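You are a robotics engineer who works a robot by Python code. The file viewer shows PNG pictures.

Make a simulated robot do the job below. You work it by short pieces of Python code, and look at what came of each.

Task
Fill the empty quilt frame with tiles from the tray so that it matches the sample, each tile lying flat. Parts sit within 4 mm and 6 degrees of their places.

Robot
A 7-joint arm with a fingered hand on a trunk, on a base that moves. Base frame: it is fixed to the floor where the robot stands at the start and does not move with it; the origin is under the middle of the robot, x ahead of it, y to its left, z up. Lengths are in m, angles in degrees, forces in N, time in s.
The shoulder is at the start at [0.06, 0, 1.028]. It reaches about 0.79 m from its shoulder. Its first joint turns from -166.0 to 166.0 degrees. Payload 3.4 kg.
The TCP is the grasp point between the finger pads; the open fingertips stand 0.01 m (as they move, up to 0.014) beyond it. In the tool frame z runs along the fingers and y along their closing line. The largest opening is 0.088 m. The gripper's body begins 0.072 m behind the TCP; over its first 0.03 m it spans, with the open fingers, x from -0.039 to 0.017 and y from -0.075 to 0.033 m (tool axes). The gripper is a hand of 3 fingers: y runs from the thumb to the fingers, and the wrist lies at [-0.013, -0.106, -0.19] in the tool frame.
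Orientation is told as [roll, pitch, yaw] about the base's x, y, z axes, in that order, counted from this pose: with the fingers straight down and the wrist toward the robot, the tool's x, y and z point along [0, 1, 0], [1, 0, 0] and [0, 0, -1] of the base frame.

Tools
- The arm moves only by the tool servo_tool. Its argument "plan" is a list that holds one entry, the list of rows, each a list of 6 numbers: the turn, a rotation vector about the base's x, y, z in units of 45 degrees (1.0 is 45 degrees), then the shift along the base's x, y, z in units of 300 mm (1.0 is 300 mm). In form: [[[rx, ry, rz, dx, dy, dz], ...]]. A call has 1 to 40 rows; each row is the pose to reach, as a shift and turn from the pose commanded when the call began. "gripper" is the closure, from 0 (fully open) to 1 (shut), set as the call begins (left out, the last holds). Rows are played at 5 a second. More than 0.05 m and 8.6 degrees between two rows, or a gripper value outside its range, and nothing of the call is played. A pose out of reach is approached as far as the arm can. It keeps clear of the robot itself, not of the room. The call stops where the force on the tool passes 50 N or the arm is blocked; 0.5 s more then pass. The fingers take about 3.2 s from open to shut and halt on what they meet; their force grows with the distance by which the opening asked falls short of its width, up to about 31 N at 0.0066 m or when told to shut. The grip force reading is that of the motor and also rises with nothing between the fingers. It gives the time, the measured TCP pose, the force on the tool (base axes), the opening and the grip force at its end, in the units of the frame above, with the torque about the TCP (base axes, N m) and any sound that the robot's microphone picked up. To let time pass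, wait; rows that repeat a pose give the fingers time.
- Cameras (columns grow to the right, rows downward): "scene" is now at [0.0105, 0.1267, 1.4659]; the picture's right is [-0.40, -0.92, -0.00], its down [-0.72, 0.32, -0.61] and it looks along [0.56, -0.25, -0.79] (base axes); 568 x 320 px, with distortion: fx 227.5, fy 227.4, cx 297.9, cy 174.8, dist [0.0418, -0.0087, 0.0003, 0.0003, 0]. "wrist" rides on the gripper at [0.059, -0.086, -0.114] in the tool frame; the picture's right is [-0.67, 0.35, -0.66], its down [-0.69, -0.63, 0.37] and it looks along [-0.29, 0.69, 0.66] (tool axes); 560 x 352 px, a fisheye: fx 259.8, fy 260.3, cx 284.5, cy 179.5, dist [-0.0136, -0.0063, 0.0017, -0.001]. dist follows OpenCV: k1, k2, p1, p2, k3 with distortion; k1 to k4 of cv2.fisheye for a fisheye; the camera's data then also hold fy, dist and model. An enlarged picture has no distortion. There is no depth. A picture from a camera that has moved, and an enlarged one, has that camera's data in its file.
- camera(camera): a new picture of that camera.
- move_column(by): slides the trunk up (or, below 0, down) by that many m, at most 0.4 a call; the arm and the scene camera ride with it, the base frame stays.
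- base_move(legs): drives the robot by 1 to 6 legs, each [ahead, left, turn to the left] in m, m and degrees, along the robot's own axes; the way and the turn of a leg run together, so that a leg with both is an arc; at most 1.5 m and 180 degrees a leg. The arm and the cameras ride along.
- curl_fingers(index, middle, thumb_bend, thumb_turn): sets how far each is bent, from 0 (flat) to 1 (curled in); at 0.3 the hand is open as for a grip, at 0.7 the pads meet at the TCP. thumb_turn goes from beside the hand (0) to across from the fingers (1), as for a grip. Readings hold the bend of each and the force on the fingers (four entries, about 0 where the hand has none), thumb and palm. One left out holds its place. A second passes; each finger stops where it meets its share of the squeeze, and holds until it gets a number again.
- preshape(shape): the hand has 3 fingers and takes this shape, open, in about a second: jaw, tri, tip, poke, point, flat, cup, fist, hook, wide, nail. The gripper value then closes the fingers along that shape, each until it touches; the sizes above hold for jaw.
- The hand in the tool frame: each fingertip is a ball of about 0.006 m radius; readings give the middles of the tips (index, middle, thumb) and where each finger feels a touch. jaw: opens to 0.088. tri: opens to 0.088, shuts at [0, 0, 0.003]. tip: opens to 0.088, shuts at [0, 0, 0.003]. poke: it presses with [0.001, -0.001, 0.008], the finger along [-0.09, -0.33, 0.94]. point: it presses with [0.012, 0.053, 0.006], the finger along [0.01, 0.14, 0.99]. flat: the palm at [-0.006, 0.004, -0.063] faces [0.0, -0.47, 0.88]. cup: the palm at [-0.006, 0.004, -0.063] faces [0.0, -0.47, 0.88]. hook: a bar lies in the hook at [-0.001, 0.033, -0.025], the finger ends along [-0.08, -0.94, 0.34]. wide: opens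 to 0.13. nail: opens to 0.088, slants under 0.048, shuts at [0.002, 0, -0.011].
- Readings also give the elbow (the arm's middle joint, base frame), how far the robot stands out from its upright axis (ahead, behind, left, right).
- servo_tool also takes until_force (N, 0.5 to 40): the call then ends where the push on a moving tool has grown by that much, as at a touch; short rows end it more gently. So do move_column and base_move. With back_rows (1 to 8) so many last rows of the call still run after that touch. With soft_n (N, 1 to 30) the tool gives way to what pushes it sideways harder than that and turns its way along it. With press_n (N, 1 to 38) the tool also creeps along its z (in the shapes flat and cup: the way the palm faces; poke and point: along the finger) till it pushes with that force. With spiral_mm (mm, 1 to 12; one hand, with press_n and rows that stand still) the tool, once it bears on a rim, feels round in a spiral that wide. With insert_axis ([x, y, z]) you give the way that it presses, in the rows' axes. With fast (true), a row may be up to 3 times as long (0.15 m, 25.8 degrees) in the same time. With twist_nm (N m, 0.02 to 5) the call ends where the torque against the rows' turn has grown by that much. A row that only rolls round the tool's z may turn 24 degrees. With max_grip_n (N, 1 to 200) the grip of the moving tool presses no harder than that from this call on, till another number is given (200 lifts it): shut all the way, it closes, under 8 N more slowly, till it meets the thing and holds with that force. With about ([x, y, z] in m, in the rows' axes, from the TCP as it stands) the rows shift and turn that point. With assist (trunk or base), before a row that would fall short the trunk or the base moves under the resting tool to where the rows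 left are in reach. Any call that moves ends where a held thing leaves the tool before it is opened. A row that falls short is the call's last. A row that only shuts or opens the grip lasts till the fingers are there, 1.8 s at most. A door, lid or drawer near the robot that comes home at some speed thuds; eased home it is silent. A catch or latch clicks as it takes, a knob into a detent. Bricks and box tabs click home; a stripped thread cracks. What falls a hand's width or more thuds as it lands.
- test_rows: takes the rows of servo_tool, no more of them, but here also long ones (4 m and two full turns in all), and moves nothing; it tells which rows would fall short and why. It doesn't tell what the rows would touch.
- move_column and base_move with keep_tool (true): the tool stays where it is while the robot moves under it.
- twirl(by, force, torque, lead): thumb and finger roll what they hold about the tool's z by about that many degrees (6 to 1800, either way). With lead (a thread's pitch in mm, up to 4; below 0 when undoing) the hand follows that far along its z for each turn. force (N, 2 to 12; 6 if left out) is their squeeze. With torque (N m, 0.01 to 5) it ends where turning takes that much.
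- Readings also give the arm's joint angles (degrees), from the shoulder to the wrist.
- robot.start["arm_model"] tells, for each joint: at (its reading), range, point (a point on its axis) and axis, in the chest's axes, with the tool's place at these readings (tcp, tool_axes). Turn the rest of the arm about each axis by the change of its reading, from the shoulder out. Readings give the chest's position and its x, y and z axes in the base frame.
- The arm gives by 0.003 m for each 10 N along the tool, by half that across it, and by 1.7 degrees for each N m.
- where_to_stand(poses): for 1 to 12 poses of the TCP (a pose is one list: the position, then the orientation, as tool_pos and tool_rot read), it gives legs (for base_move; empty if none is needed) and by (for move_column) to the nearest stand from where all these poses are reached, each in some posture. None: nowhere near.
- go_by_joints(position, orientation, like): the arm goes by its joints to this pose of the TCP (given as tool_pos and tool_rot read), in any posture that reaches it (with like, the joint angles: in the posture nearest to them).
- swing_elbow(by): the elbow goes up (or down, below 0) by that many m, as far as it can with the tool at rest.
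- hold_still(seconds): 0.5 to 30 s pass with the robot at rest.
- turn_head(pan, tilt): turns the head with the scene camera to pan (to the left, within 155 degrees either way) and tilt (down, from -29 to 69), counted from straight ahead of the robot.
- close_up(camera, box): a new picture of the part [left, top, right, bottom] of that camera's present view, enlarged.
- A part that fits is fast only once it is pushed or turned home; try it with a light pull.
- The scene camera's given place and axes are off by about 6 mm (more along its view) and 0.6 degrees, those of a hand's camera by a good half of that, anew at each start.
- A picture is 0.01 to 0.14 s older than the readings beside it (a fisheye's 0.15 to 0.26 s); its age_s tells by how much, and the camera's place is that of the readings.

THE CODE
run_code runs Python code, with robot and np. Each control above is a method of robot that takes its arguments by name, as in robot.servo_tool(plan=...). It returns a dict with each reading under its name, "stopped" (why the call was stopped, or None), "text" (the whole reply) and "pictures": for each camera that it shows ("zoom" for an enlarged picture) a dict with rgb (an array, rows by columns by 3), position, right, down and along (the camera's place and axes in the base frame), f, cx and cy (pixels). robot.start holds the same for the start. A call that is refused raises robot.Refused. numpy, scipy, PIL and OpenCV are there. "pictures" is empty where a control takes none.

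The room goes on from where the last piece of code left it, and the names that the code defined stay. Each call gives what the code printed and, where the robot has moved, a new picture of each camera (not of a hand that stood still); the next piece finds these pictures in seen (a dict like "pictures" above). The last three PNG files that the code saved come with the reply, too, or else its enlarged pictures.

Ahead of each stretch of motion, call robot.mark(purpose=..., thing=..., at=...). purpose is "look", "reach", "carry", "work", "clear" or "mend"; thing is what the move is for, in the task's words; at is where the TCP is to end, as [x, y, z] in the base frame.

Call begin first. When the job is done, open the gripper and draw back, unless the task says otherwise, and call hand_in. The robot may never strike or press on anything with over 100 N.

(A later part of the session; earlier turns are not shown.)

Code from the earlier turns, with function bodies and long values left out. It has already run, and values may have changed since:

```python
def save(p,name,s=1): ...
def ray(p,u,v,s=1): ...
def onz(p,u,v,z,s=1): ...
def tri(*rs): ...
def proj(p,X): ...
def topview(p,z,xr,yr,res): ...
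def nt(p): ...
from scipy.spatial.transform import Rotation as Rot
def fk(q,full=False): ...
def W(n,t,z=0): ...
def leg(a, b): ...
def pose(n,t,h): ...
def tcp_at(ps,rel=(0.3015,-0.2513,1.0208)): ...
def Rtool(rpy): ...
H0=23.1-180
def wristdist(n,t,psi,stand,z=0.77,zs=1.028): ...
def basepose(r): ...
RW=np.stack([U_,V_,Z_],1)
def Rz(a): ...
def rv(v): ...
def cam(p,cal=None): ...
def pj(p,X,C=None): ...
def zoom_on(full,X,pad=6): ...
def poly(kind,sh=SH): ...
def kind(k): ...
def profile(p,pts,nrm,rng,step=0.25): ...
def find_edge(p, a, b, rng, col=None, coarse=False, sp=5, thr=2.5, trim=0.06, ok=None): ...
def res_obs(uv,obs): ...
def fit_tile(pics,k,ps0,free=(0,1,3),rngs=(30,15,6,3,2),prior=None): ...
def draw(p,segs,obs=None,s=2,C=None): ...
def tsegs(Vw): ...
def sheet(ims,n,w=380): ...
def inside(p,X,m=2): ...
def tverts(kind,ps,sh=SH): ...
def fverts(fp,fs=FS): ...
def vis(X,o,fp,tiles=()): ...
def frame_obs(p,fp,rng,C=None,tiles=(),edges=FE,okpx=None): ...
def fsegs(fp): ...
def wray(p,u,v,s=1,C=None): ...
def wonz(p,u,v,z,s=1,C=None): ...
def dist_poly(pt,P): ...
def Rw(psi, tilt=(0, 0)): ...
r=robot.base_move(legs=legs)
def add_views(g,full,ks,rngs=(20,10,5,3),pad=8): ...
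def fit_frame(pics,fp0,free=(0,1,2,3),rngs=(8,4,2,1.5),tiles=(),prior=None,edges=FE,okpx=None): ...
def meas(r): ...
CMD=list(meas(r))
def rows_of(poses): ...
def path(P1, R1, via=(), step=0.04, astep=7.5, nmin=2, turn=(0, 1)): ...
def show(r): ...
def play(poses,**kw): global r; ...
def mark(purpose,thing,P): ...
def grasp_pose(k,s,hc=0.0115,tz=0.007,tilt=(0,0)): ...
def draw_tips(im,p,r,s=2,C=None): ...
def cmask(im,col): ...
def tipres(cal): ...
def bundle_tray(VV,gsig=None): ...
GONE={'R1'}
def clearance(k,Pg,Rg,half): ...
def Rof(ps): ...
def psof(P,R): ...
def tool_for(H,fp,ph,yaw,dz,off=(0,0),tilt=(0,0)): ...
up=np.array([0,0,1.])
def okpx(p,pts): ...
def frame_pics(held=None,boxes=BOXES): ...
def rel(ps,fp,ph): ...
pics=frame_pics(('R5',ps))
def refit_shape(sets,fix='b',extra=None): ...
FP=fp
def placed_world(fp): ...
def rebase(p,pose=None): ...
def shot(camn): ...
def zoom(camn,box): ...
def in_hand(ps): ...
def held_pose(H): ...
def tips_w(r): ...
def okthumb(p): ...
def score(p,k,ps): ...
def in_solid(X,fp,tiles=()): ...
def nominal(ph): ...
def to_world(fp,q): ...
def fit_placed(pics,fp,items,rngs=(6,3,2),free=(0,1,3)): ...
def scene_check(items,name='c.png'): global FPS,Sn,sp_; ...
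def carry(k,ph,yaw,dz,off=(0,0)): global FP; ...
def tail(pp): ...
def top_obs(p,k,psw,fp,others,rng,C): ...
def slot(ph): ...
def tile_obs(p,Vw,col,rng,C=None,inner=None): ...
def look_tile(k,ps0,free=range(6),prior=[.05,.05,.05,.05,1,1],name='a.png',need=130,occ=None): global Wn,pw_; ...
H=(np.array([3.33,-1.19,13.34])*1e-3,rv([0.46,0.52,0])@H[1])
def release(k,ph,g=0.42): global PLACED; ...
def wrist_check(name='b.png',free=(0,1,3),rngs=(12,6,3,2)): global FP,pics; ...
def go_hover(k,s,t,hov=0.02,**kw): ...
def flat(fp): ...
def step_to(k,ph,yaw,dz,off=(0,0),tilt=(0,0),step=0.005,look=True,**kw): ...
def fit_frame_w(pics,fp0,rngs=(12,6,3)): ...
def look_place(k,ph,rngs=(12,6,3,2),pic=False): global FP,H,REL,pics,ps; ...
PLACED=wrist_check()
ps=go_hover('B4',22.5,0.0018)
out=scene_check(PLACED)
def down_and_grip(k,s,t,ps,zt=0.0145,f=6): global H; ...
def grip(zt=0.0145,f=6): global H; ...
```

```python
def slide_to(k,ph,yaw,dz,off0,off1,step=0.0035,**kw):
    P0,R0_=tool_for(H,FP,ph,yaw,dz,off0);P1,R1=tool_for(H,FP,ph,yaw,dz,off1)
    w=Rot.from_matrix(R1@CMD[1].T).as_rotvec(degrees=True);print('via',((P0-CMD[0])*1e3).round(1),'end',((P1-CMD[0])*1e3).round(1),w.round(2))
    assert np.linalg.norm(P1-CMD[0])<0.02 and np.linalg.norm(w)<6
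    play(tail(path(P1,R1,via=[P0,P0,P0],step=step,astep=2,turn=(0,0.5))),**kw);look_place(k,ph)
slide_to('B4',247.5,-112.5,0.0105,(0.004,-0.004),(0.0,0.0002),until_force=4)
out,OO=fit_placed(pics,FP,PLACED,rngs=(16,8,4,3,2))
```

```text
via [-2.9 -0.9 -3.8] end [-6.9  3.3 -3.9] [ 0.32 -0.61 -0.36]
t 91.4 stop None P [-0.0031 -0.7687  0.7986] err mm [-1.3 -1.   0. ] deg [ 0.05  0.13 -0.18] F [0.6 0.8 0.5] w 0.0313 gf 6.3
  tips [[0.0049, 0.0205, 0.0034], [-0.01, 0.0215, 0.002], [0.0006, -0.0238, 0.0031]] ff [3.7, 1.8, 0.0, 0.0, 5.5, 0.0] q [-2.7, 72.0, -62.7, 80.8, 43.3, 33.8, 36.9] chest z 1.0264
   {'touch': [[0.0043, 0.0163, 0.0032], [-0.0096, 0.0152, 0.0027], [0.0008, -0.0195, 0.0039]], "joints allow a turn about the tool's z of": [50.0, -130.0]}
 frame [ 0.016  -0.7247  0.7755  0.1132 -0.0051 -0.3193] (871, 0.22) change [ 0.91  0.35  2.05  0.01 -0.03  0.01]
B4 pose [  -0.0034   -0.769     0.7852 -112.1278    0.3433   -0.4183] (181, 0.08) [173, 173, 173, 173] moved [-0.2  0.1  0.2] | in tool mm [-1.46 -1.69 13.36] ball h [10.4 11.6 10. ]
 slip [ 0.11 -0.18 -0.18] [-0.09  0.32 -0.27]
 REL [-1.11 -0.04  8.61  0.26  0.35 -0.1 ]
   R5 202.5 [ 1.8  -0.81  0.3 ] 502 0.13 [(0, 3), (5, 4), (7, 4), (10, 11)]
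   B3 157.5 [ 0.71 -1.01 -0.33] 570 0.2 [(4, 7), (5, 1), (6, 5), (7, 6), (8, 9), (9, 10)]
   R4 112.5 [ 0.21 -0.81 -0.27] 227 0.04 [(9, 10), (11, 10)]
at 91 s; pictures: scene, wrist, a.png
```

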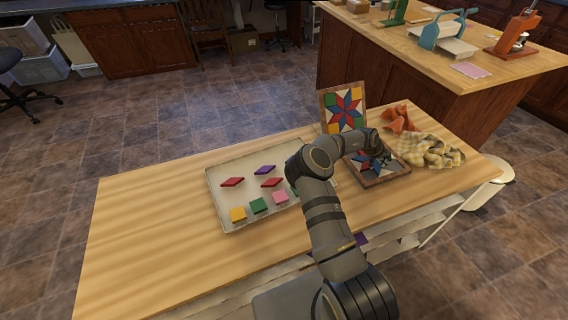

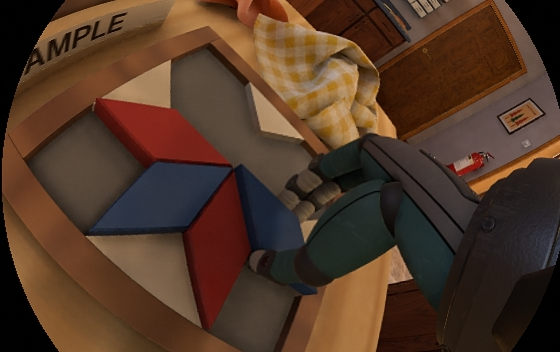

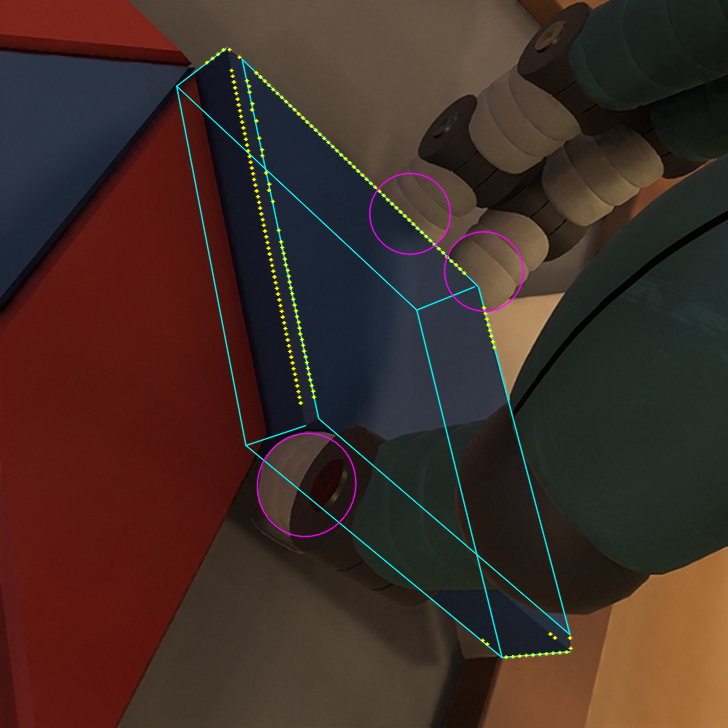

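```python
def overlay(pics,fp,items,name='b.png',extra=()):
    segs=[]
    for Vw in [tverts(kind(k),to_world(fp,q)) for k,_,q in items]+list(extra): segs+=[(Vw[8+i],Vw[8+(i+1)%4]) for i in range(4)]
    save(sheet([draw(dict(p,rgb=np.clip(p['rgb']*1.7,0,255).astype(np.uint8)),segs,None,1.4) for p in pics],2,784),name)
PLACED[0]=('R5',202.5,nominal(202.5)+[-0.0005,-0.0006,0,0,0,0])
out,OO=fit_placed(pics,FP,PLACED,rngs=(5,3,3,2));overlay(pics[:2],FP,out)
```

```text
R5 202.5 [-0.5  -0.82  0.29] 543 0.12 [(4, 0), (5, 4), (7, 4), (10, 11), (11, 8)]
   B3 157.5 [ 0.7  -1.   -0.31] 462 0.11 [(4, 7), (5, 1), (6, 5), (7, 6), (8, 9), (9, 10)]
   R4 112.5 [ 0.21 -0.81 -0.27] 227 0.04 [(9, 10), (11, 10)]
at 91 s; pictures: b.png
```

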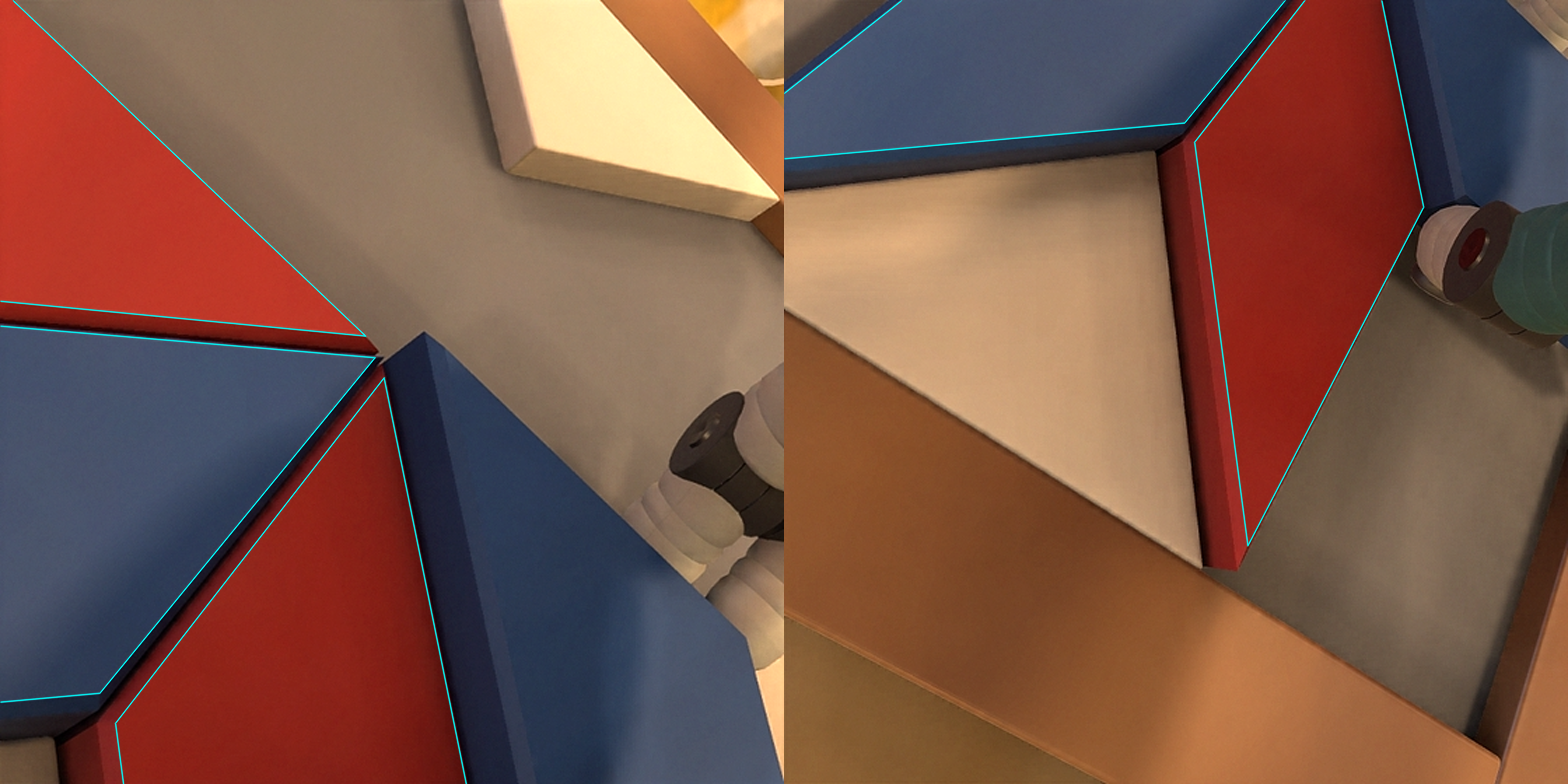

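```python
PLACED=out
step_to('B4',247.5,-112.5,0.0025,off=(-0.1,0.0),until_force=4)
out,OO=fit_placed(pics,FP,PLACED,rngs=(8,4,3,2))
```

```text
step mm [-98.82  -0.09  -6.68] deg [-0.35  0.1  -0.26]
Traceback (most recent call last):
  File "code66", line 3, in <module>
    step_to('B4',247.5,-112.5,0.0025,off=(-0.1,0.0),until_force=4)
    ~~~~~~~^^^^^^^^^^^^^^^^^^^^^^^^^^^^^^^^^^^^^^^^^^^^^^^^^^^^^^^
  File "code58", line 4, in step_to
    print('step mm',(d*1e3).round(2),'deg',w.round(2));assert np.linalg.norm(d[:2])<0.012 and np.linalg.norm(w)<5+np.linalg.norm(tilt)
                                                              ^^^^^^^^^^^^^^^^^^^^^^^^^^^^^^^^^^^^^^^^^^^^^^^^^^^^^^^^^^^^^^^^^^^^^^^^
AssertionError
at 91 s; pictures: none, as the robot has not moved
```

```python
step_to('B4',247.5,-112.5,0.0025,off=(-0.0001,0.0),until_force=4)
out,OO=fit_placed(pics,FP,PLACED,rngs=(8,4,3,2))
```

```text
step mm [ 1.08  0.11 -6.12] deg [-0.35  0.1  -0.26]
t 92.6 stop None P [-0.0017 -0.7684  0.7941] err mm [-0.9 -0.8  1.7] deg [-0.2   0.24  0.27] F [0.2 0.1 0.1] w 0.0315 gf 5.9
  tips [[0.0049, 0.0205, 0.0034], [-0.01, 0.0215, 0.002], [0.0006, -0.0238, 0.0031]] ff [3.5, 1.9, 0.1, 0.0, 5.5, 0.0] q [-2.1, 72.7, -62.4, 80.0, 43.2, 34.0, 37.0] chest z 1.0264
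   {'touch': [[0.0048, 0.0159, 0.0028], [-0.0094, 0.0157, 0.0029], [0.0, -0.02, 0.0022]], "joints allow a turn about the tool's z of": [50.0, -130.0]}
 frame [ 0.0162 -0.724   0.7744 -0.1482  0.1152 -0.4295] (854, 0.22) change [ 0.14  0.7  -1.05 -0.26  0.12 -0.11]
B4 pose [  -0.0024   -0.7689    0.779  -112.7853   -0.1475   -0.284 ] (181, 0.08) [169, 169, 169, 169] moved [-0.1  0.1 -0.1] | in tool mm [-1.38 -1.76 13.43] ball h [10.3 11.7 10.1]
 slip [ 0.08 -0.07  0.07] [ 0.03 -0.15  0.4 ]
 REL [-0.09 -0.7   3.61 -0.14 -0.26  0.14]
   R5 202.5 [-0.54 -0.67  0.36] 548 0.17 [(4, 0), (5, 4), (7, 4), (10, 11), (11, 8)]
   B3 157.5 [ 0.73 -1.   -0.29] 533 0.18 [(4, 7), (5, 1), (6, 5), (7, 6), (8, 9), (9, 10)]
   R4 112.5 [ 0.21 -0.8  -0.26] 239 0.05 [(9, 10), (11, 10)]
at 93 s; pictures: scene, wrist, a.png
```

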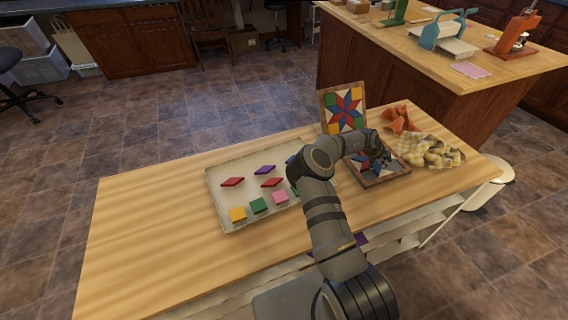

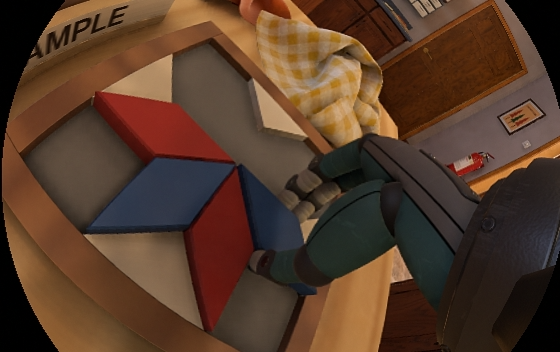

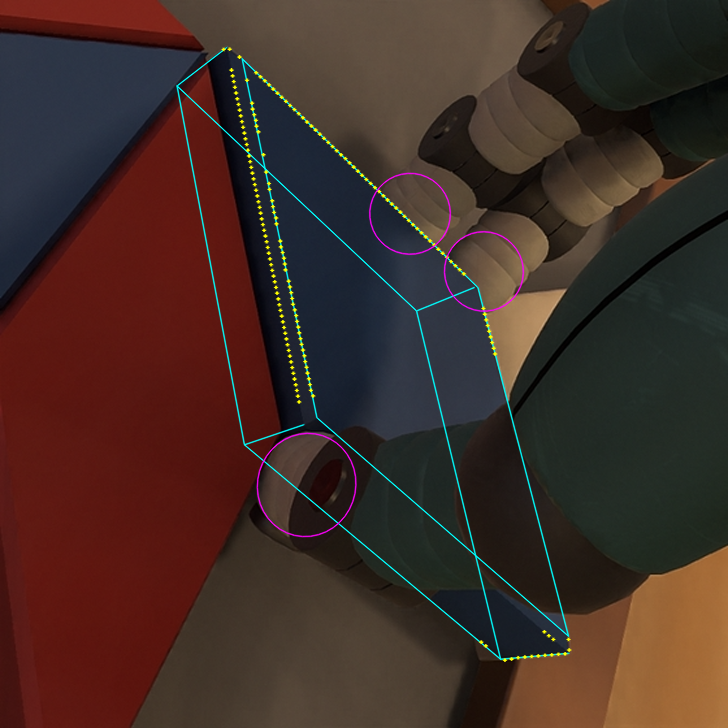

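```python
def wrist_check(name=None,free=(0,1,3),rngs=(8,4,3,2)):
    global FP,pics
    pics=frame_pics();FP,O,q=fit_frame_w(pics,FP)
    out,OO=fit_placed(pics,FP,PLACED,rngs=rngs,free=free)
    if name: overlay(pics,FP,out,name)
    return out
PLACED=out
release('B4',247.5,0.44)
PLACED=wrist_check()
assert abs(PLACED[-1][2]-nominal(247.5))[:2].max()<0.002
ps=go_hover('R3',22.5,0.0018)
out=scene_check(PLACED)
```

```text
t 94.0 stop None P [-0.0016 -0.7687  0.7937] err mm [-0.8 -1.1  1.3] deg [-0.2   0.24  0.07] F [ 0.1 -1.1  0.6] w 0.0487 gf 0.0
  tips [[0.0057, 0.0296, 0.0026], [-0.0103, 0.0295, 0.0034], [-0.0001, -0.0306, 0.0023]] ff [0.0, 0.0, 0.0, 0.1, 0.0, 0.0] q [-2.1, 72.7, -62.4, 80.0, 43.2, 34.0, 37.0] chest z 1.0264
   {'mean force': [0.02, -0.19, -0.13], "joints allow a turn about the tool's z of": [50.0, -130.0]}
 frame [ 0.016  -0.7237  0.7749 -0.1402  0.1251 -0.4119] (853, 0.22) change [-0.18  0.29  0.5   0.01  0.01  0.02]
   R5 202.5 [-0.42 -0.65  0.25] 808 0.26 [(4, 0), (5, 4), (7, 4), (10, 9), (10, 11), (11, 8)]
   B3 157.5 [ 0.71 -1.   -0.28] 491 0.13 [(4, 7), (5, 1), (6, 5), (7, 6), (8, 9), (9, 10)]
   R4 112.5 [ 0.2  -0.81 -0.27] 237 0.05 [(9, 10), (11, 10)]
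   B4 247.5 [ 0.18 -0.56 -0.16] 438 0.16 [(4, 0), (6, 10), (9, 8), (10, 9), (10, 11)]
t 99.6 stop None P [-0.5521 -0.609   0.7988] err mm [-1.5 -0.8 -0.1] deg [-0.31 -0.22 -0.07] F [-0.3  0.8 -0.6] w 0.0493 gf 0.1
  tips [[0.0057, 0.0296, 0.0026], [-0.0103, 0.0307, 0.0028], [0.0002, -0.0329, 0.0025]] ff [0.0, 0.1, 0.1, 0.0, 0.0, 0.0] q [-15.3, 50.6, -3.8, 80.2, 36.3, 15.4, -42.9] chest z 1.0261
   {"joints allow a turn about the tool's z of": [90.0, -60.0]}
R3 pose [-0.548  -0.6091  0.7647  1.6205  0.3146 -0.0036] (258, 0.08) [250, 250, 250, 250] moved [ 0.5 -0.8  0.1] | in tool mm [-1.92 -2.04 34.16] ball h [31.7 31.5 31.5]
scene frame [ 0.012  -0.7241  0.7786 -0.0567  0.      0.    ] (615, 0.13) 1581.3
   R5 202.5 [-1.68 -0.68 -0.06] 98 0.22 [(1, 0), (4, 7), (5, 1), (6, 5), (11, 10)]
   B3 157.5 [ 0.64 -0.97 -0.16] 53 0.05 [(8, 11), (11, 10)]
   R4 112.5 [ 0.07 -0.92 -0.16] 71 0.04 [(0, 4), (1, 0), (8, 11), (11, 10)]
   B4 247.5 [ 0.17 -0.64  0.04] 98 0.09 [(0, 3), (2, 6), (3, 2), (5, 4), (10, 9)]
at 100 s; pictures: scene, wrist, a.png, c.png
```

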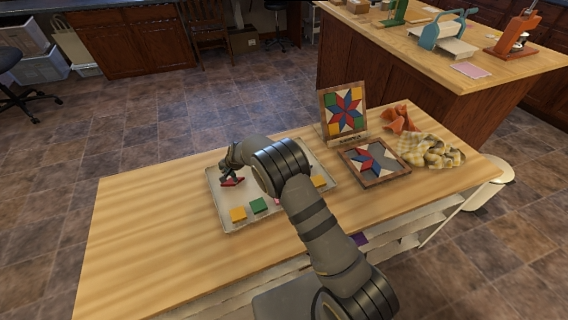

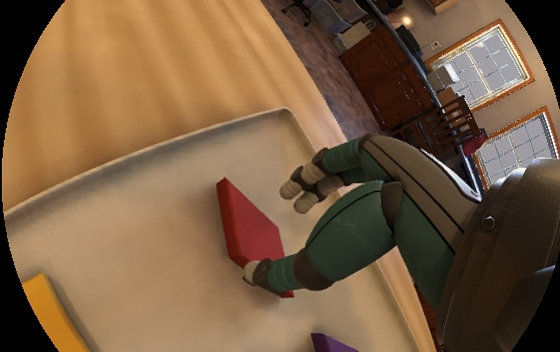

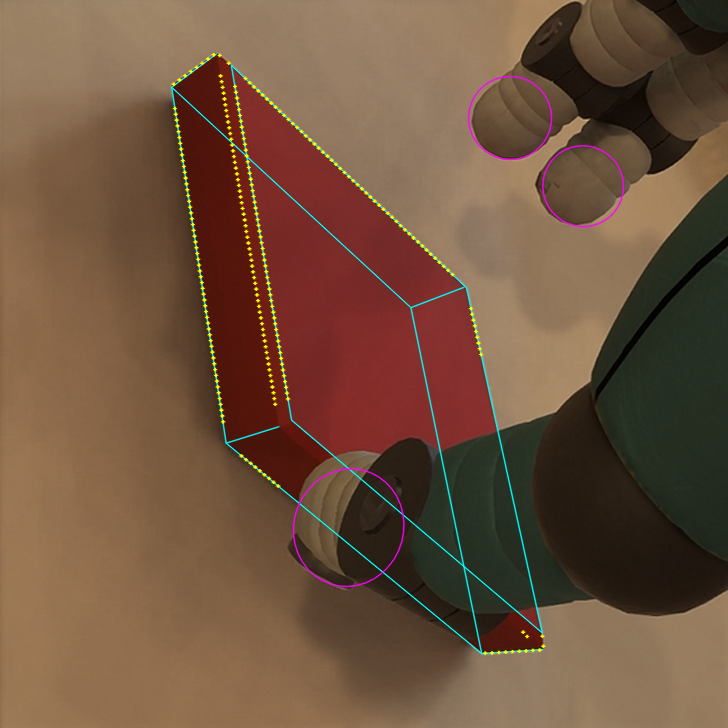

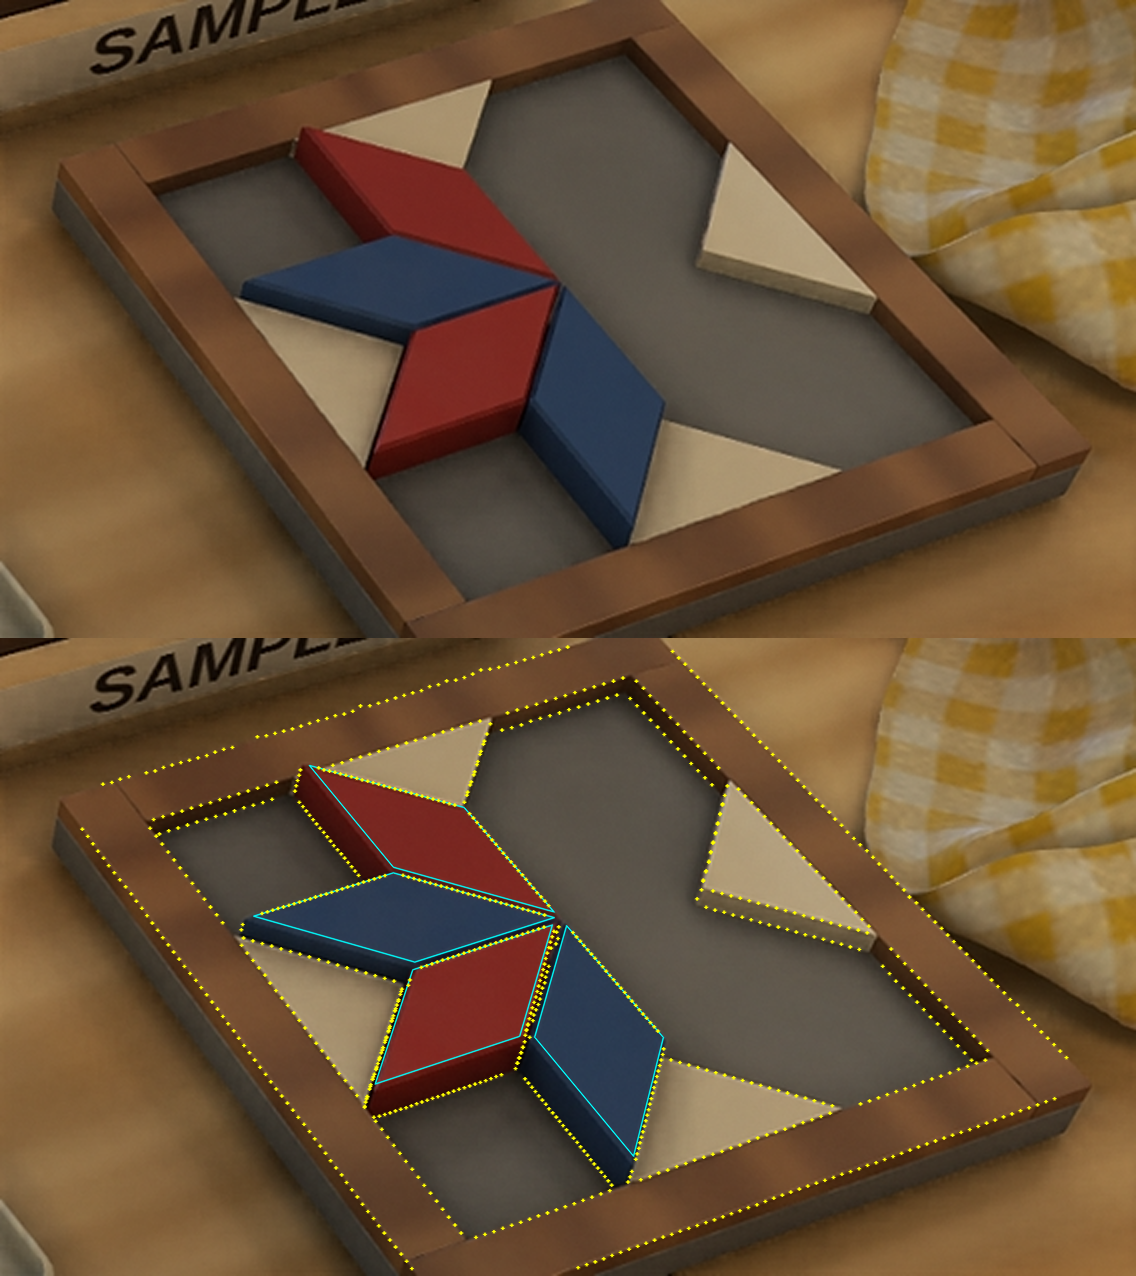

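```python
down_and_grip('R3',22.5,0.0018,ps,zt=0.015)
carry('R3',292.5,-67.5,0.012,off=(0.004,0.003))
```

```text
t 100.7 stop None P [-0.5503 -0.6116  0.7794] err mm [-0.2 -2.7 -0.3] deg [-0.23 -0.18  0.08] F [-0.3  0.   0.2] w 0.0493 gf 0.0
  tips [[0.0057, 0.0296, 0.0026], [-0.0103, 0.0307, 0.0028], [0.0002, -0.0329, 0.0025]] ff [0.0, 0.1, 0.1, 0.0, 0.0, 0.0] q [-13.5, 53.1, -1.4, 79.8, 36.6, 13.0, -44.7] chest z 1.0261
   {"joints allow a turn about the tool's z of": [90.0, -60.0]}
R3 pose [-0.5495 -0.6084  0.7642  1.4246  0.2737 -0.0659] (251, 0.09) [242, 242, 242, 242] moved [-1.4  0.6 -0.6] | in tool mm [-0.74  0.17 15.58] ball h [13.1 13.  12.9]
grasp error mm [1.1 1.2 0.6]
t 102.3 stop None P [-0.5502 -0.6117  0.7792] err mm [-0.1 -2.7 -0.5] deg [-0.23 -0.18  0.08] F [-0.  -0.3  0.3] w 0.0307 gf 5.7
  tips [[0.0056, 0.021, 0.0029], [-0.0098, 0.0203, 0.0037], [-0.0001, -0.0226, 0.0032]] ff [3.6, 2.0, 0.0, 0.0, 5.5, 0.0] q [-13.5, 53.1, -1.4, 79.8, 36.6, 13.0, -44.7] chest z 1.0261
   {'mean force': [-0.01, -0.16, 0.09], 'touch': [[0.0047, 0.0163, 0.0031], [-0.0065, 0.0173, 0.003], [0.0, -0.0189, 0.0024]], "joints allow a turn about the tool's z of": [90.0, -60.0]}
t 107.6 stop None P [ 0.0372 -0.7652  0.8036] err mm [-1.3 -1.3  0.7] deg [-0.23 -0.12 -0.26] F [-0.3 -0.3 -0.2] w 0.0307 gf 6.0
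  tips [[0.0052, 0.0206, 0.0032], [-0.0098, 0.0203, 0.0037], [-0.0001, -0.0239, 0.0026]] ff [3.8, 2.1, 0.0, 0.0, 5.7, 0.0] q [34.8, 52.6, -20.0, 79.1, 50.9, 17.8, -41.4] chest z 1.0276
   {'touch': [[0.0055, 0.0171, 0.0037], [-0.0072, 0.0169, 0.0035], [0.0005, -0.0194, 0.0027]], "joints allow a turn about the tool's z of": [80.0, -60.0]}
 frame [ 0.0155 -0.7238  0.776   0.247   0.3385  0.2323] (662, 0.17) change [-0.48 -0.14  1.09  0.39  0.04  0.23]
R3 pose [  0.0378  -0.7646   0.7889 -65.8336  -0.0071  -0.0579] (217, 0.09) [207, 208, 208, 208] moved [-0.4  0.5  1. ] | in tool mm [-0.06 -0.92 14.  ] ball h [10.9 10.4 11.3]
 slip [ 0.68  0.05 -1.  ] [ 0.18 -0.25 -1.81]
 REL [ 3.71  3.51 12.03  1.42 -0.35 -0.29]
at 108 s; pictures: scene, wrist, a.png
```

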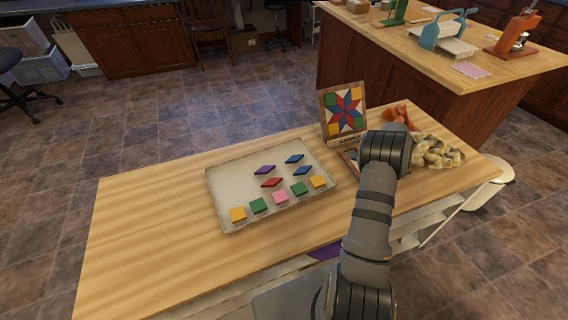

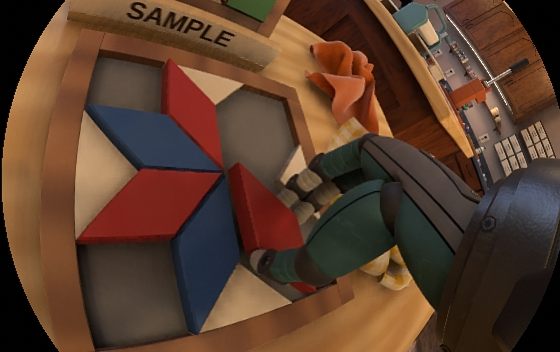

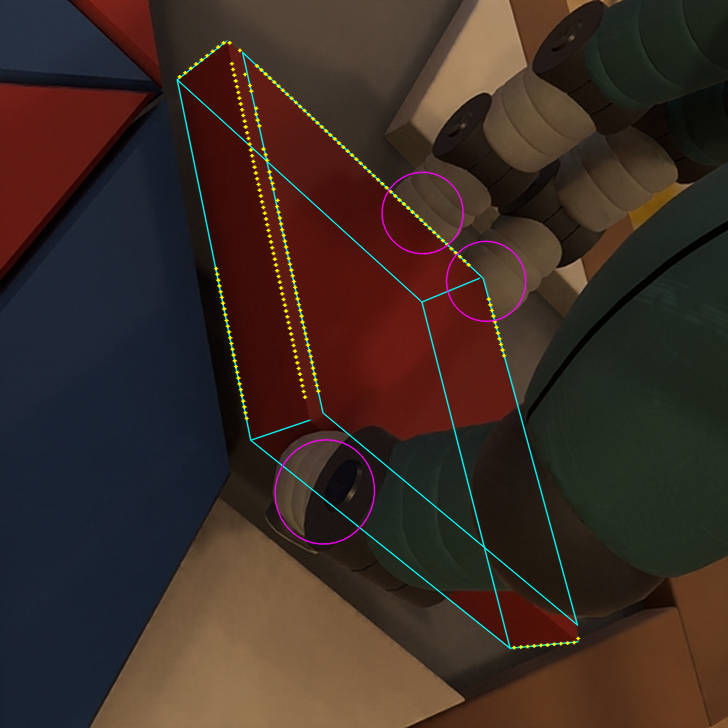

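```python
slide_to('R3',292.5,-67.5,0.0055,(0.003,0.003),(0.0003,0.0002),until_force=4)
out,OO=fit_placed(pics,FP,PLACED,rngs=(6,4,3,2))
```

```text
via [-0.6 -0.6 -6.5] end [-3.3 -3.4 -6.5] [ 0.34  0.29 -1.42]
t 109.3 stop None P [ 0.0326 -0.7678  0.7961] err mm [-2.5 -0.5 -0.3] deg [-0.36 -0.2   0.06] F [-0.5  0.8 -0.7] w 0.0307 gf 6.0
  tips [[0.0052, 0.0206, 0.0032], [-0.0098, 0.0203, 0.0037], [-0.0001, -0.0239, 0.0026]] ff [3.9, 2.2, 0.0, 0.0, 5.6, 0.1] q [35.1, 52.5, -19.0, 80.7, 51.6, 16.1, -41.7] chest z 1.0276
   {'touch': [[0.0058, 0.0173, 0.0026], [-0.0067, 0.0172, 0.0027], [-0.0005, -0.0191, 0.0033]], "joints allow a turn about the tool's z of": [80.0, -70.0]}
 frame [ 0.017  -0.724   0.7765 -0.0794  0.3202  0.2428] (630, 0.14) change [ 1.44 -0.11  0.5  -0.33 -0.02  0.01]
R3 pose [  0.0341  -0.7679   0.7825 -66.9614   0.7946   0.3279] (178, 0.07) [178, 178, 178, 178] moved [-0.2 -0.   0.2] | in tool mm [ 0.08 -1.11 13.83] ball h [10.8 10.1 11.1]
 slip [ 0.14 -0.19 -0.17] [-0.25  0.4  -0.29]
 REL [-1.13  0.38  5.16  0.62  0.47  0.09]
   R5 202.5 [-0.82 -0.9   0.18] 588 0.15 [(1, 0), (4, 7), (5, 1), (6, 5), (7, 6), (8, 9), (9, 10), (11, 8)]
   B3 157.5 [ 0.24 -1.25 -0.31] 232 0.05 [(9, 10), (11, 10)]
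   R4 112.5 [-0.16 -1.12 -0.28] 289 0.08 [(9, 10), (11, 10)]
   B4 247.5 [-0.37 -0.78 -0.01] 629 0.19 [(0, 3), (4, 0), (5, 4), (7, 4), (10, 11), (11, 8)]
at 109 s; pictures: scene, wrist, a.png
```

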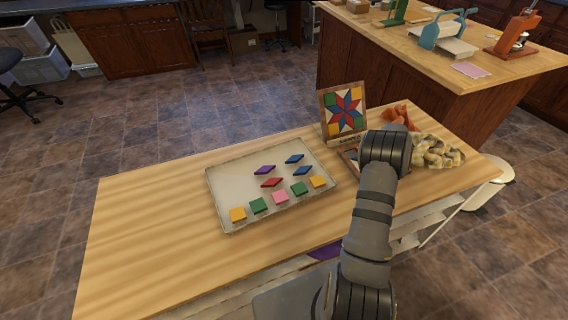

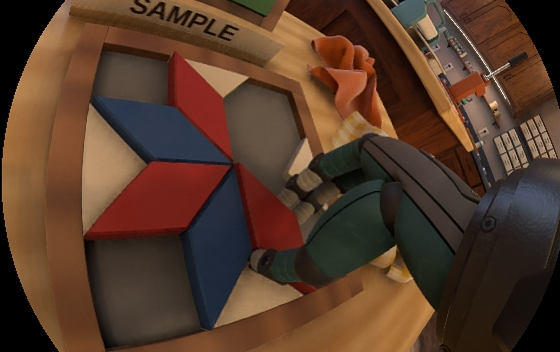

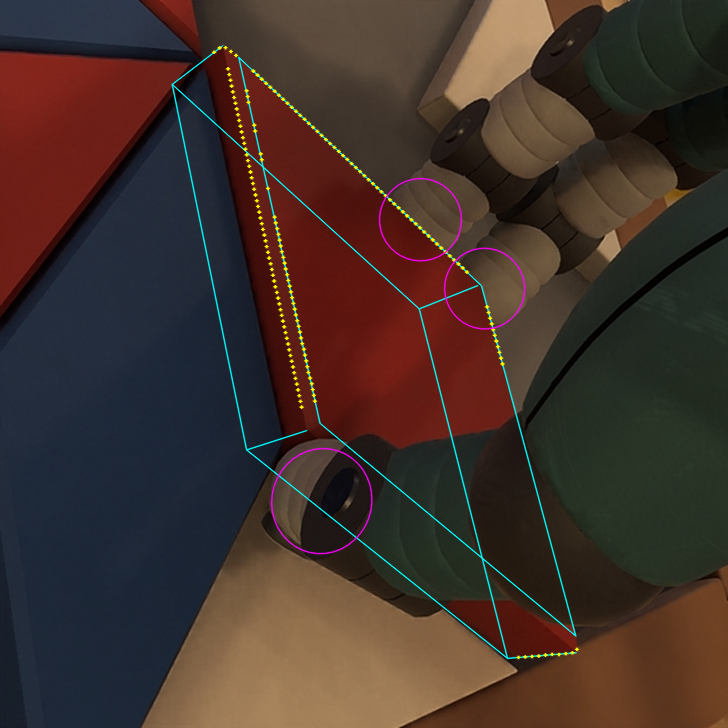

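```python
release('R3',292.5,0.44)
out=wrist_check();PLACED[-1]=out[-1]
assert abs(PLACED[-1][2]-nominal(292.5))[:2].max()<0.0025
ps=go_hover('B2',22.5,0.0022)
out=scene_check(PLACED)
```

```text
t 110.7 stop None P [ 0.0327 -0.7679  0.7957] err mm [-2.3 -0.6 -0.7] deg [-0.36 -0.2   0.06] F [-0.8 -0.   0.3] w 0.0487 gf 0.0
  tips [[0.0049, 0.0298, 0.004], [-0.0108, 0.0299, 0.0038], [0.0003, -0.031, 0.0024]] ff [0.0, 0.1, 0.0, 0.0, 0.0, 0.0] q [35.1, 52.5, -19.0, 80.6, 51.6, 16.1, -41.7] chest z 1.0276
   {'mean force': [0.11, 0.16, -0.27], "joints allow a turn about the tool's z of": [80.0, -70.0]}
 frame [ 0.0168 -0.7239  0.7769 -0.077   0.3416  0.2616] (636, 0.15) change [-0.17  0.07  0.43  0.    0.02  0.02]
   R5 202.5 [-0.85 -0.96  0.13] 651 0.15 [(1, 0), (4, 7), (5, 1), (6, 5), (7, 6), (8, 9), (9, 10), (11, 8)]
   B3 157.5 [-0.33 -1.18 -0.51] 226 0.06 [(9, 10), (11, 10)]
   R4 112.5 [-0.22 -1.15 -0.23] 289 0.08 [(9, 10), (11, 10)]
   B4 247.5 [-0.71 -0.77  0.46] 891 0.16 [(0, 3), (4, 0), (5, 4), (7, 4), (10, 9), (10, 11), (11, 8)]
   R3 292.5 [-1.16  1.24  0.66] 449 0.14 [(9, 8), (10, 9), (10, 11)]
t 114.3 stop None P [-0.2868 -0.5882  0.7992] err mm [-4.  -2.3  0.3] deg [-0.46 -0.32 -0.08] F [ 1.5  0.7 -0.6] w 0.0489 gf 0.1
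  tips [[0.0049, 0.0298, 0.004], [-0.0108, 0.0299, 0.0038], [0.0003, -0.031, 0.0024]] ff [0.0, 0.1, 0.0, 0.0, 0.1, 0.1] q [20.7, 60.3, 3.6, 62.1, 39.6, 38.8, -76.4] chest z 1.0276
   {"joints allow a turn about the tool's z of": [120.0, -20.0]}
B2 pose [-0.2784 -0.5845  0.7643  6.6827  0.5829  0.1849] (256, 0.09) [115, 248, 248, 248] moved [ 2.   1.2 -0.3] | in tool mm [-4.46 -1.   34.58] ball h [30.7 30.9 32. ]
scene frame [ 0.0115 -0.7244  0.7788 -0.0462  0.      0.    ] (454, 0.15) 1549.5
   R5 202.5 [-1.21 -0.72  0.33] 43 0.09 [(1, 0), (5, 1), (6, 5), (11, 10)]
   B3 157.5 [ 0.5  -1.21 -0.59] 9 0.02 [(11, 10)]
   R4 112.5 [ 0.26 -0.81 -0.44] 15 0.03 [(11, 10)]
   B4 247.5 [-0.21 -0.73  0.37] 75 0.06 [(0, 3), (5, 4), (10, 9)]
   R3 292.5 [-0.71  1.34  0.56] 56 0.02 [(9, 8), (10, 9)]
at 114 s; pictures: scene, wrist, a.png, c.png
```

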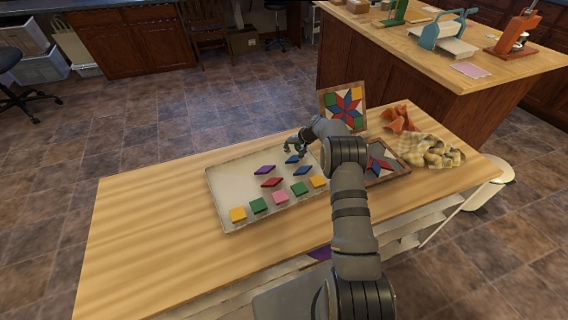

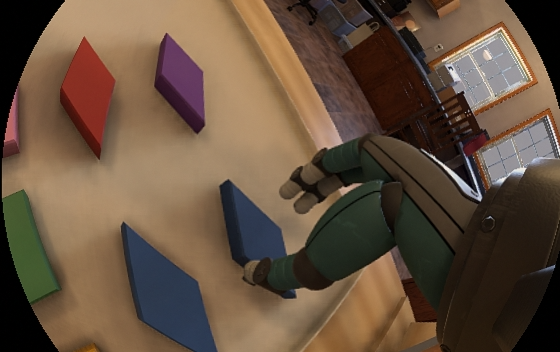

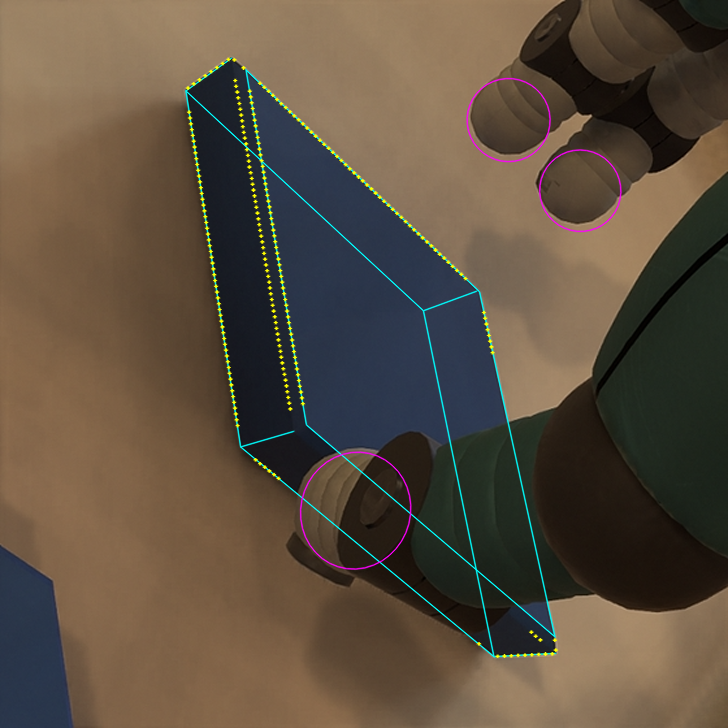

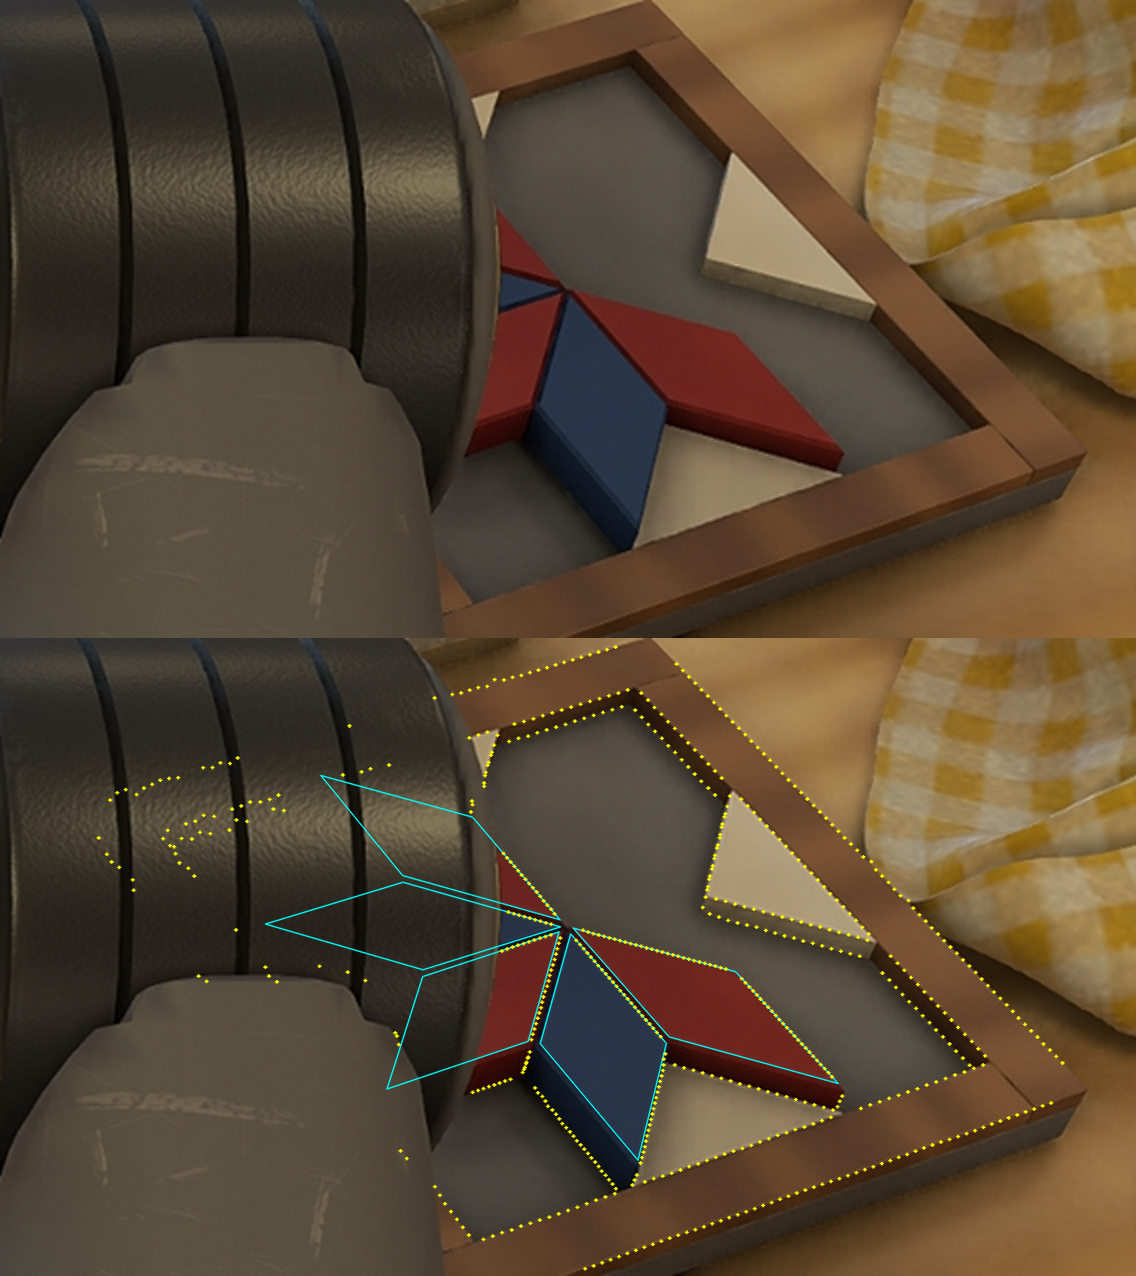

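```python
PLACED[-2:]=out[-2:]
down_and_grip('B2',22.5,0.0028,ps,zt=0.015)
GONE.add('B2')
mark('carry','blue diamond tile',tool_for(H,flat(FP),337.5,-22.5,0.002)[0])
P1=CMD[0]+[0.07,-0.09,0.075]
play(path(P1,Rw(12),via=[CMD[0]+0.05*up,CMD[0]+0.075*up],turn=(0.2,1)))
b0=basepose(r);legs=[leg(b0,pose(1.236,0.20,H0))];print(legs)
m0=meas(r);r=robot.base_move(legs=legs);b1=basepose(r);print(r['stopped'],nt(np.array(r['chest position'])),b1[2]-H0)
Rb=Rz(b1[2]-b0[2]);CMD[:]=[RW.T@(Rb@(RW@CMD[0]-[b0[0],b0[1],0])+[b1[0],b1[1],0]),Rb@CMD[1]];show(r)
```

```text
t 115.5 stop None P [-0.2838 -0.5879  0.7791] err mm [-2.6 -2.8 -0.2] deg [-0.09 -0.25  0.12] F [-0.2 -0.  -0.4] w 0.0489 gf 0.0
  tips [[0.0049, 0.0298, 0.004], [-0.0108, 0.0299, 0.0038], [0.0003, -0.031, 0.0024]] ff [0.0, 0.0, 0.0, 0.0, 0.0, 0.1] q [21.9, 63.2, 5.1, 61.1, 40.5, 37.1, -78.9] chest z 1.0276
   {"joints allow a turn about the tool's z of": [120.0, -20.0]}
B2 pose [-0.2794 -0.5855  0.7645  6.526   0.1547  0.0375] (256, 0.08) [247, 247, 247, 247] moved [-1.  -1.1  0.2] | in tool mm [-1.39 -1.43 14.78] ball h [11.1 11.3 12.1]
grasp error mm [ 1.4 -0.4 -0.2]
t 116.8 stop None P [-0.2838 -0.5879  0.7792] err mm [-2.6 -2.8 -0.1] deg [-0.09 -0.25  0.12] F [ 0.6 -0.9 -0.4] w 0.0318 gf 5.5
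  tips [[0.0043, 0.0204, 0.0033], [-0.009, 0.0214, 0.0032], [0.0001, -0.023, 0.0019]] ff [3.4, 2.2, 0.0, 0.1, 5.5, 0.0] q [21.9, 63.2, 5.1, 61.1, 40.5, 37.1, -78.9] chest z 1.0276
   {'mean force': [0.09, -0.17, 0.03], 'touch': [[0.0049, 0.0164, 0.0035], [-0.0086, 0.0164, 0.0035], [0.0002, -0.0193, 0.0028]], "joints allow a turn about the tool's z of": [120.0, -20.0]}
t 119.0 stop None P [-0.2124 -0.6766  0.8565] err mm [-1.1 -1.5  2.2] deg [-0.27 -0.16 -0.1 ] F [-0.1  0.1  0.1] w 0.0317 gf 5.6
  tips [[0.0043, 0.0204, 0.0033], [-0.009, 0.0214, 0.0032], [0.0004, -0.0237, 0.0021]] ff [3.7, 2.2, 0.1, 0.1, 5.8, 0.0] q [29.7, 37.3, 1.6, 91.6, 47.5, 30.6, -78.1] chest z 1.028
   {'touch': [[0.005, 0.017, 0.0034], [-0.0092, 0.0174, 0.0032], [-0.0003, -0.0188, 0.002]], "joints allow a turn about the tool's z of": [150.0, -70.0]}
[[-0.005278648592328076, -0.1927917448843323, 0.09625907321739646]]
None [1.2369 0.2079 1.028 ] -0.5250891554119903
t 120.6 stop None P [-0.023  -0.6842  0.8553] err mm [-0.8 -1.4  1. ] deg [-0.31  0.04 -0.07] F [-0.1 -0.6  0.1] w 0.0317 gf 6.0
  tips [[0.0043, 0.0204, 0.0033], [-0.009, 0.0214, 0.0032], [0.0004, -0.0237, 0.0021]] ff [3.6, 2.2, 0.0, 0.1, 5.7, 0.1] q [29.7, 37.3, 1.5, 91.5, 47.4, 30.6, -78.0] chest z 1.028
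   {'touch': [[0.0048, 0.017, 0.0029], [-0.009, 0.0165, 0.003], [0.0007, -0.019, 0.0024]]}
at 121 s; pictures: scene, wrist, a.png
```

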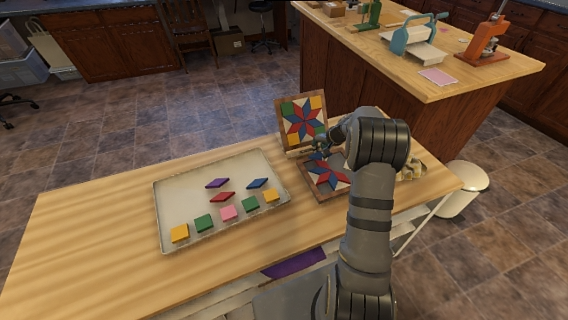

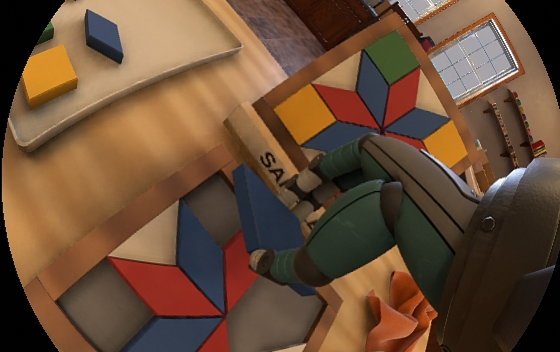

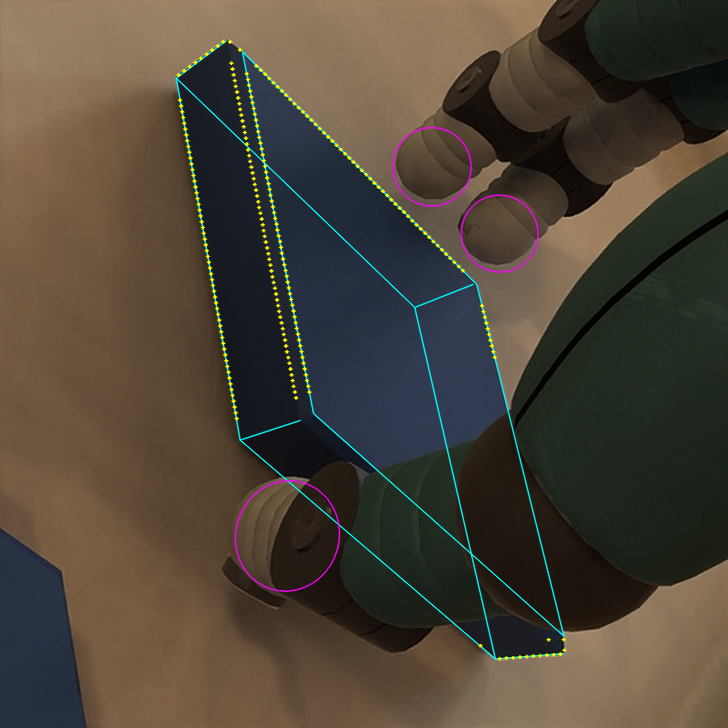

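```python
ps=look_tile('B2',held_pose(H),prior=[.1,.3,.3,.05,.3,.3]);H=in_hand(ps)
FP=np.array([0.0158,-0.7238,0.7755,0,0.3,0.0])
Ph,Rh=tool_for(H,FP,337.5,-22.5,0.012,(0.004,0.004))
play(tail(path(Ph,Rh,via=[Ph+0.05*up,Ph+0.035*up],step=0.03)))
look_place('B2',337.5,rngs=(24,12,6,2),pic=True)
out,OO=fit_placed(pics,FP,PLACED,rngs=(6,4,3,2))
```

```text
B2 pose [ -0.0202  -0.6838   0.8405 -11.8328  -0.9944  -0.067 ] (252, 0.12) [241, 241, 241, 242] moved [ 0.4 -0.2  1.2] | in tool mm [-1.74 -1.34 13.84] ball h [10.5 10.6 11.7]
t 122.6 stop None P [ 0.0599 -0.7389  0.8044] err mm [-2.3 -1.6  1.9] deg [-0.39  0.03  0.1 ] F [-0.7 -0.8 -0.2] w 0.0308 gf 6.0
  tips [[0.0043, 0.0204, 0.0033], [-0.009, 0.0214, 0.0032], [0.0003, -0.0234, 0.0027]] ff [3.5, 2.4, 0.1, 0.1, 5.7, 0.1] q [45.3, 42.1, 6.7, 95.7, 58.3, 24.0, -93.7] chest z 1.028
   {'touch': [[0.0056, 0.0176, 0.003], [-0.0081, 0.0176, 0.0034], [-0.0002, -0.0188, 0.0035]], "joints allow a turn about the tool's z of": [40.0, -80.0]}
 frame [ 0.0169 -0.7239  0.7727 -0.1033  0.5965 -0.1509] (758, 0.14) change [ 1.15 -0.11 -2.8  -0.1   0.3  -0.15]
B2 pose [  0.064   -0.7383   0.7887 -22.4674   0.3134   0.0437] (247, 0.1) [241, 241, 242, 242] moved [-0.  -0.1  0.1] | in tool mm [-1.72 -1.39 13.78] ball h [11.  11.1 10.6]
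 slip [ 0.03 -0.05 -0.06] [-0.01  0.04 -0.03]
 REL [ 2.89  4.24 14.81  0.14 -0.28  0.19]
   R5 202.5 [-0.44 -0.59  0.14] 173 0.04 [(9, 10), (11, 10)]
   B3 157.5 [ 1.21 -1.92 -0.58] 193 0.11 [(9, 10), (11, 10)]
   R4 112.5 [ 0.16 -0.86 -0.12] 405 0.1 [(5, 4), (7, 6), (8, 11), (9, 10)]
   B4 247.5 [-0.22 -0.42  0.6 ] 321 0.13 [(4, 7), (5, 1), (7, 6), (8, 9), (9, 10)]
   R3 292.5 [-0.84  1.62  0.57] 608 0.22 [(5, 4), (10, 9), (10, 11), (11, 8)]
at 123 s; pictures: scene, wrist, b.png, a.png
```

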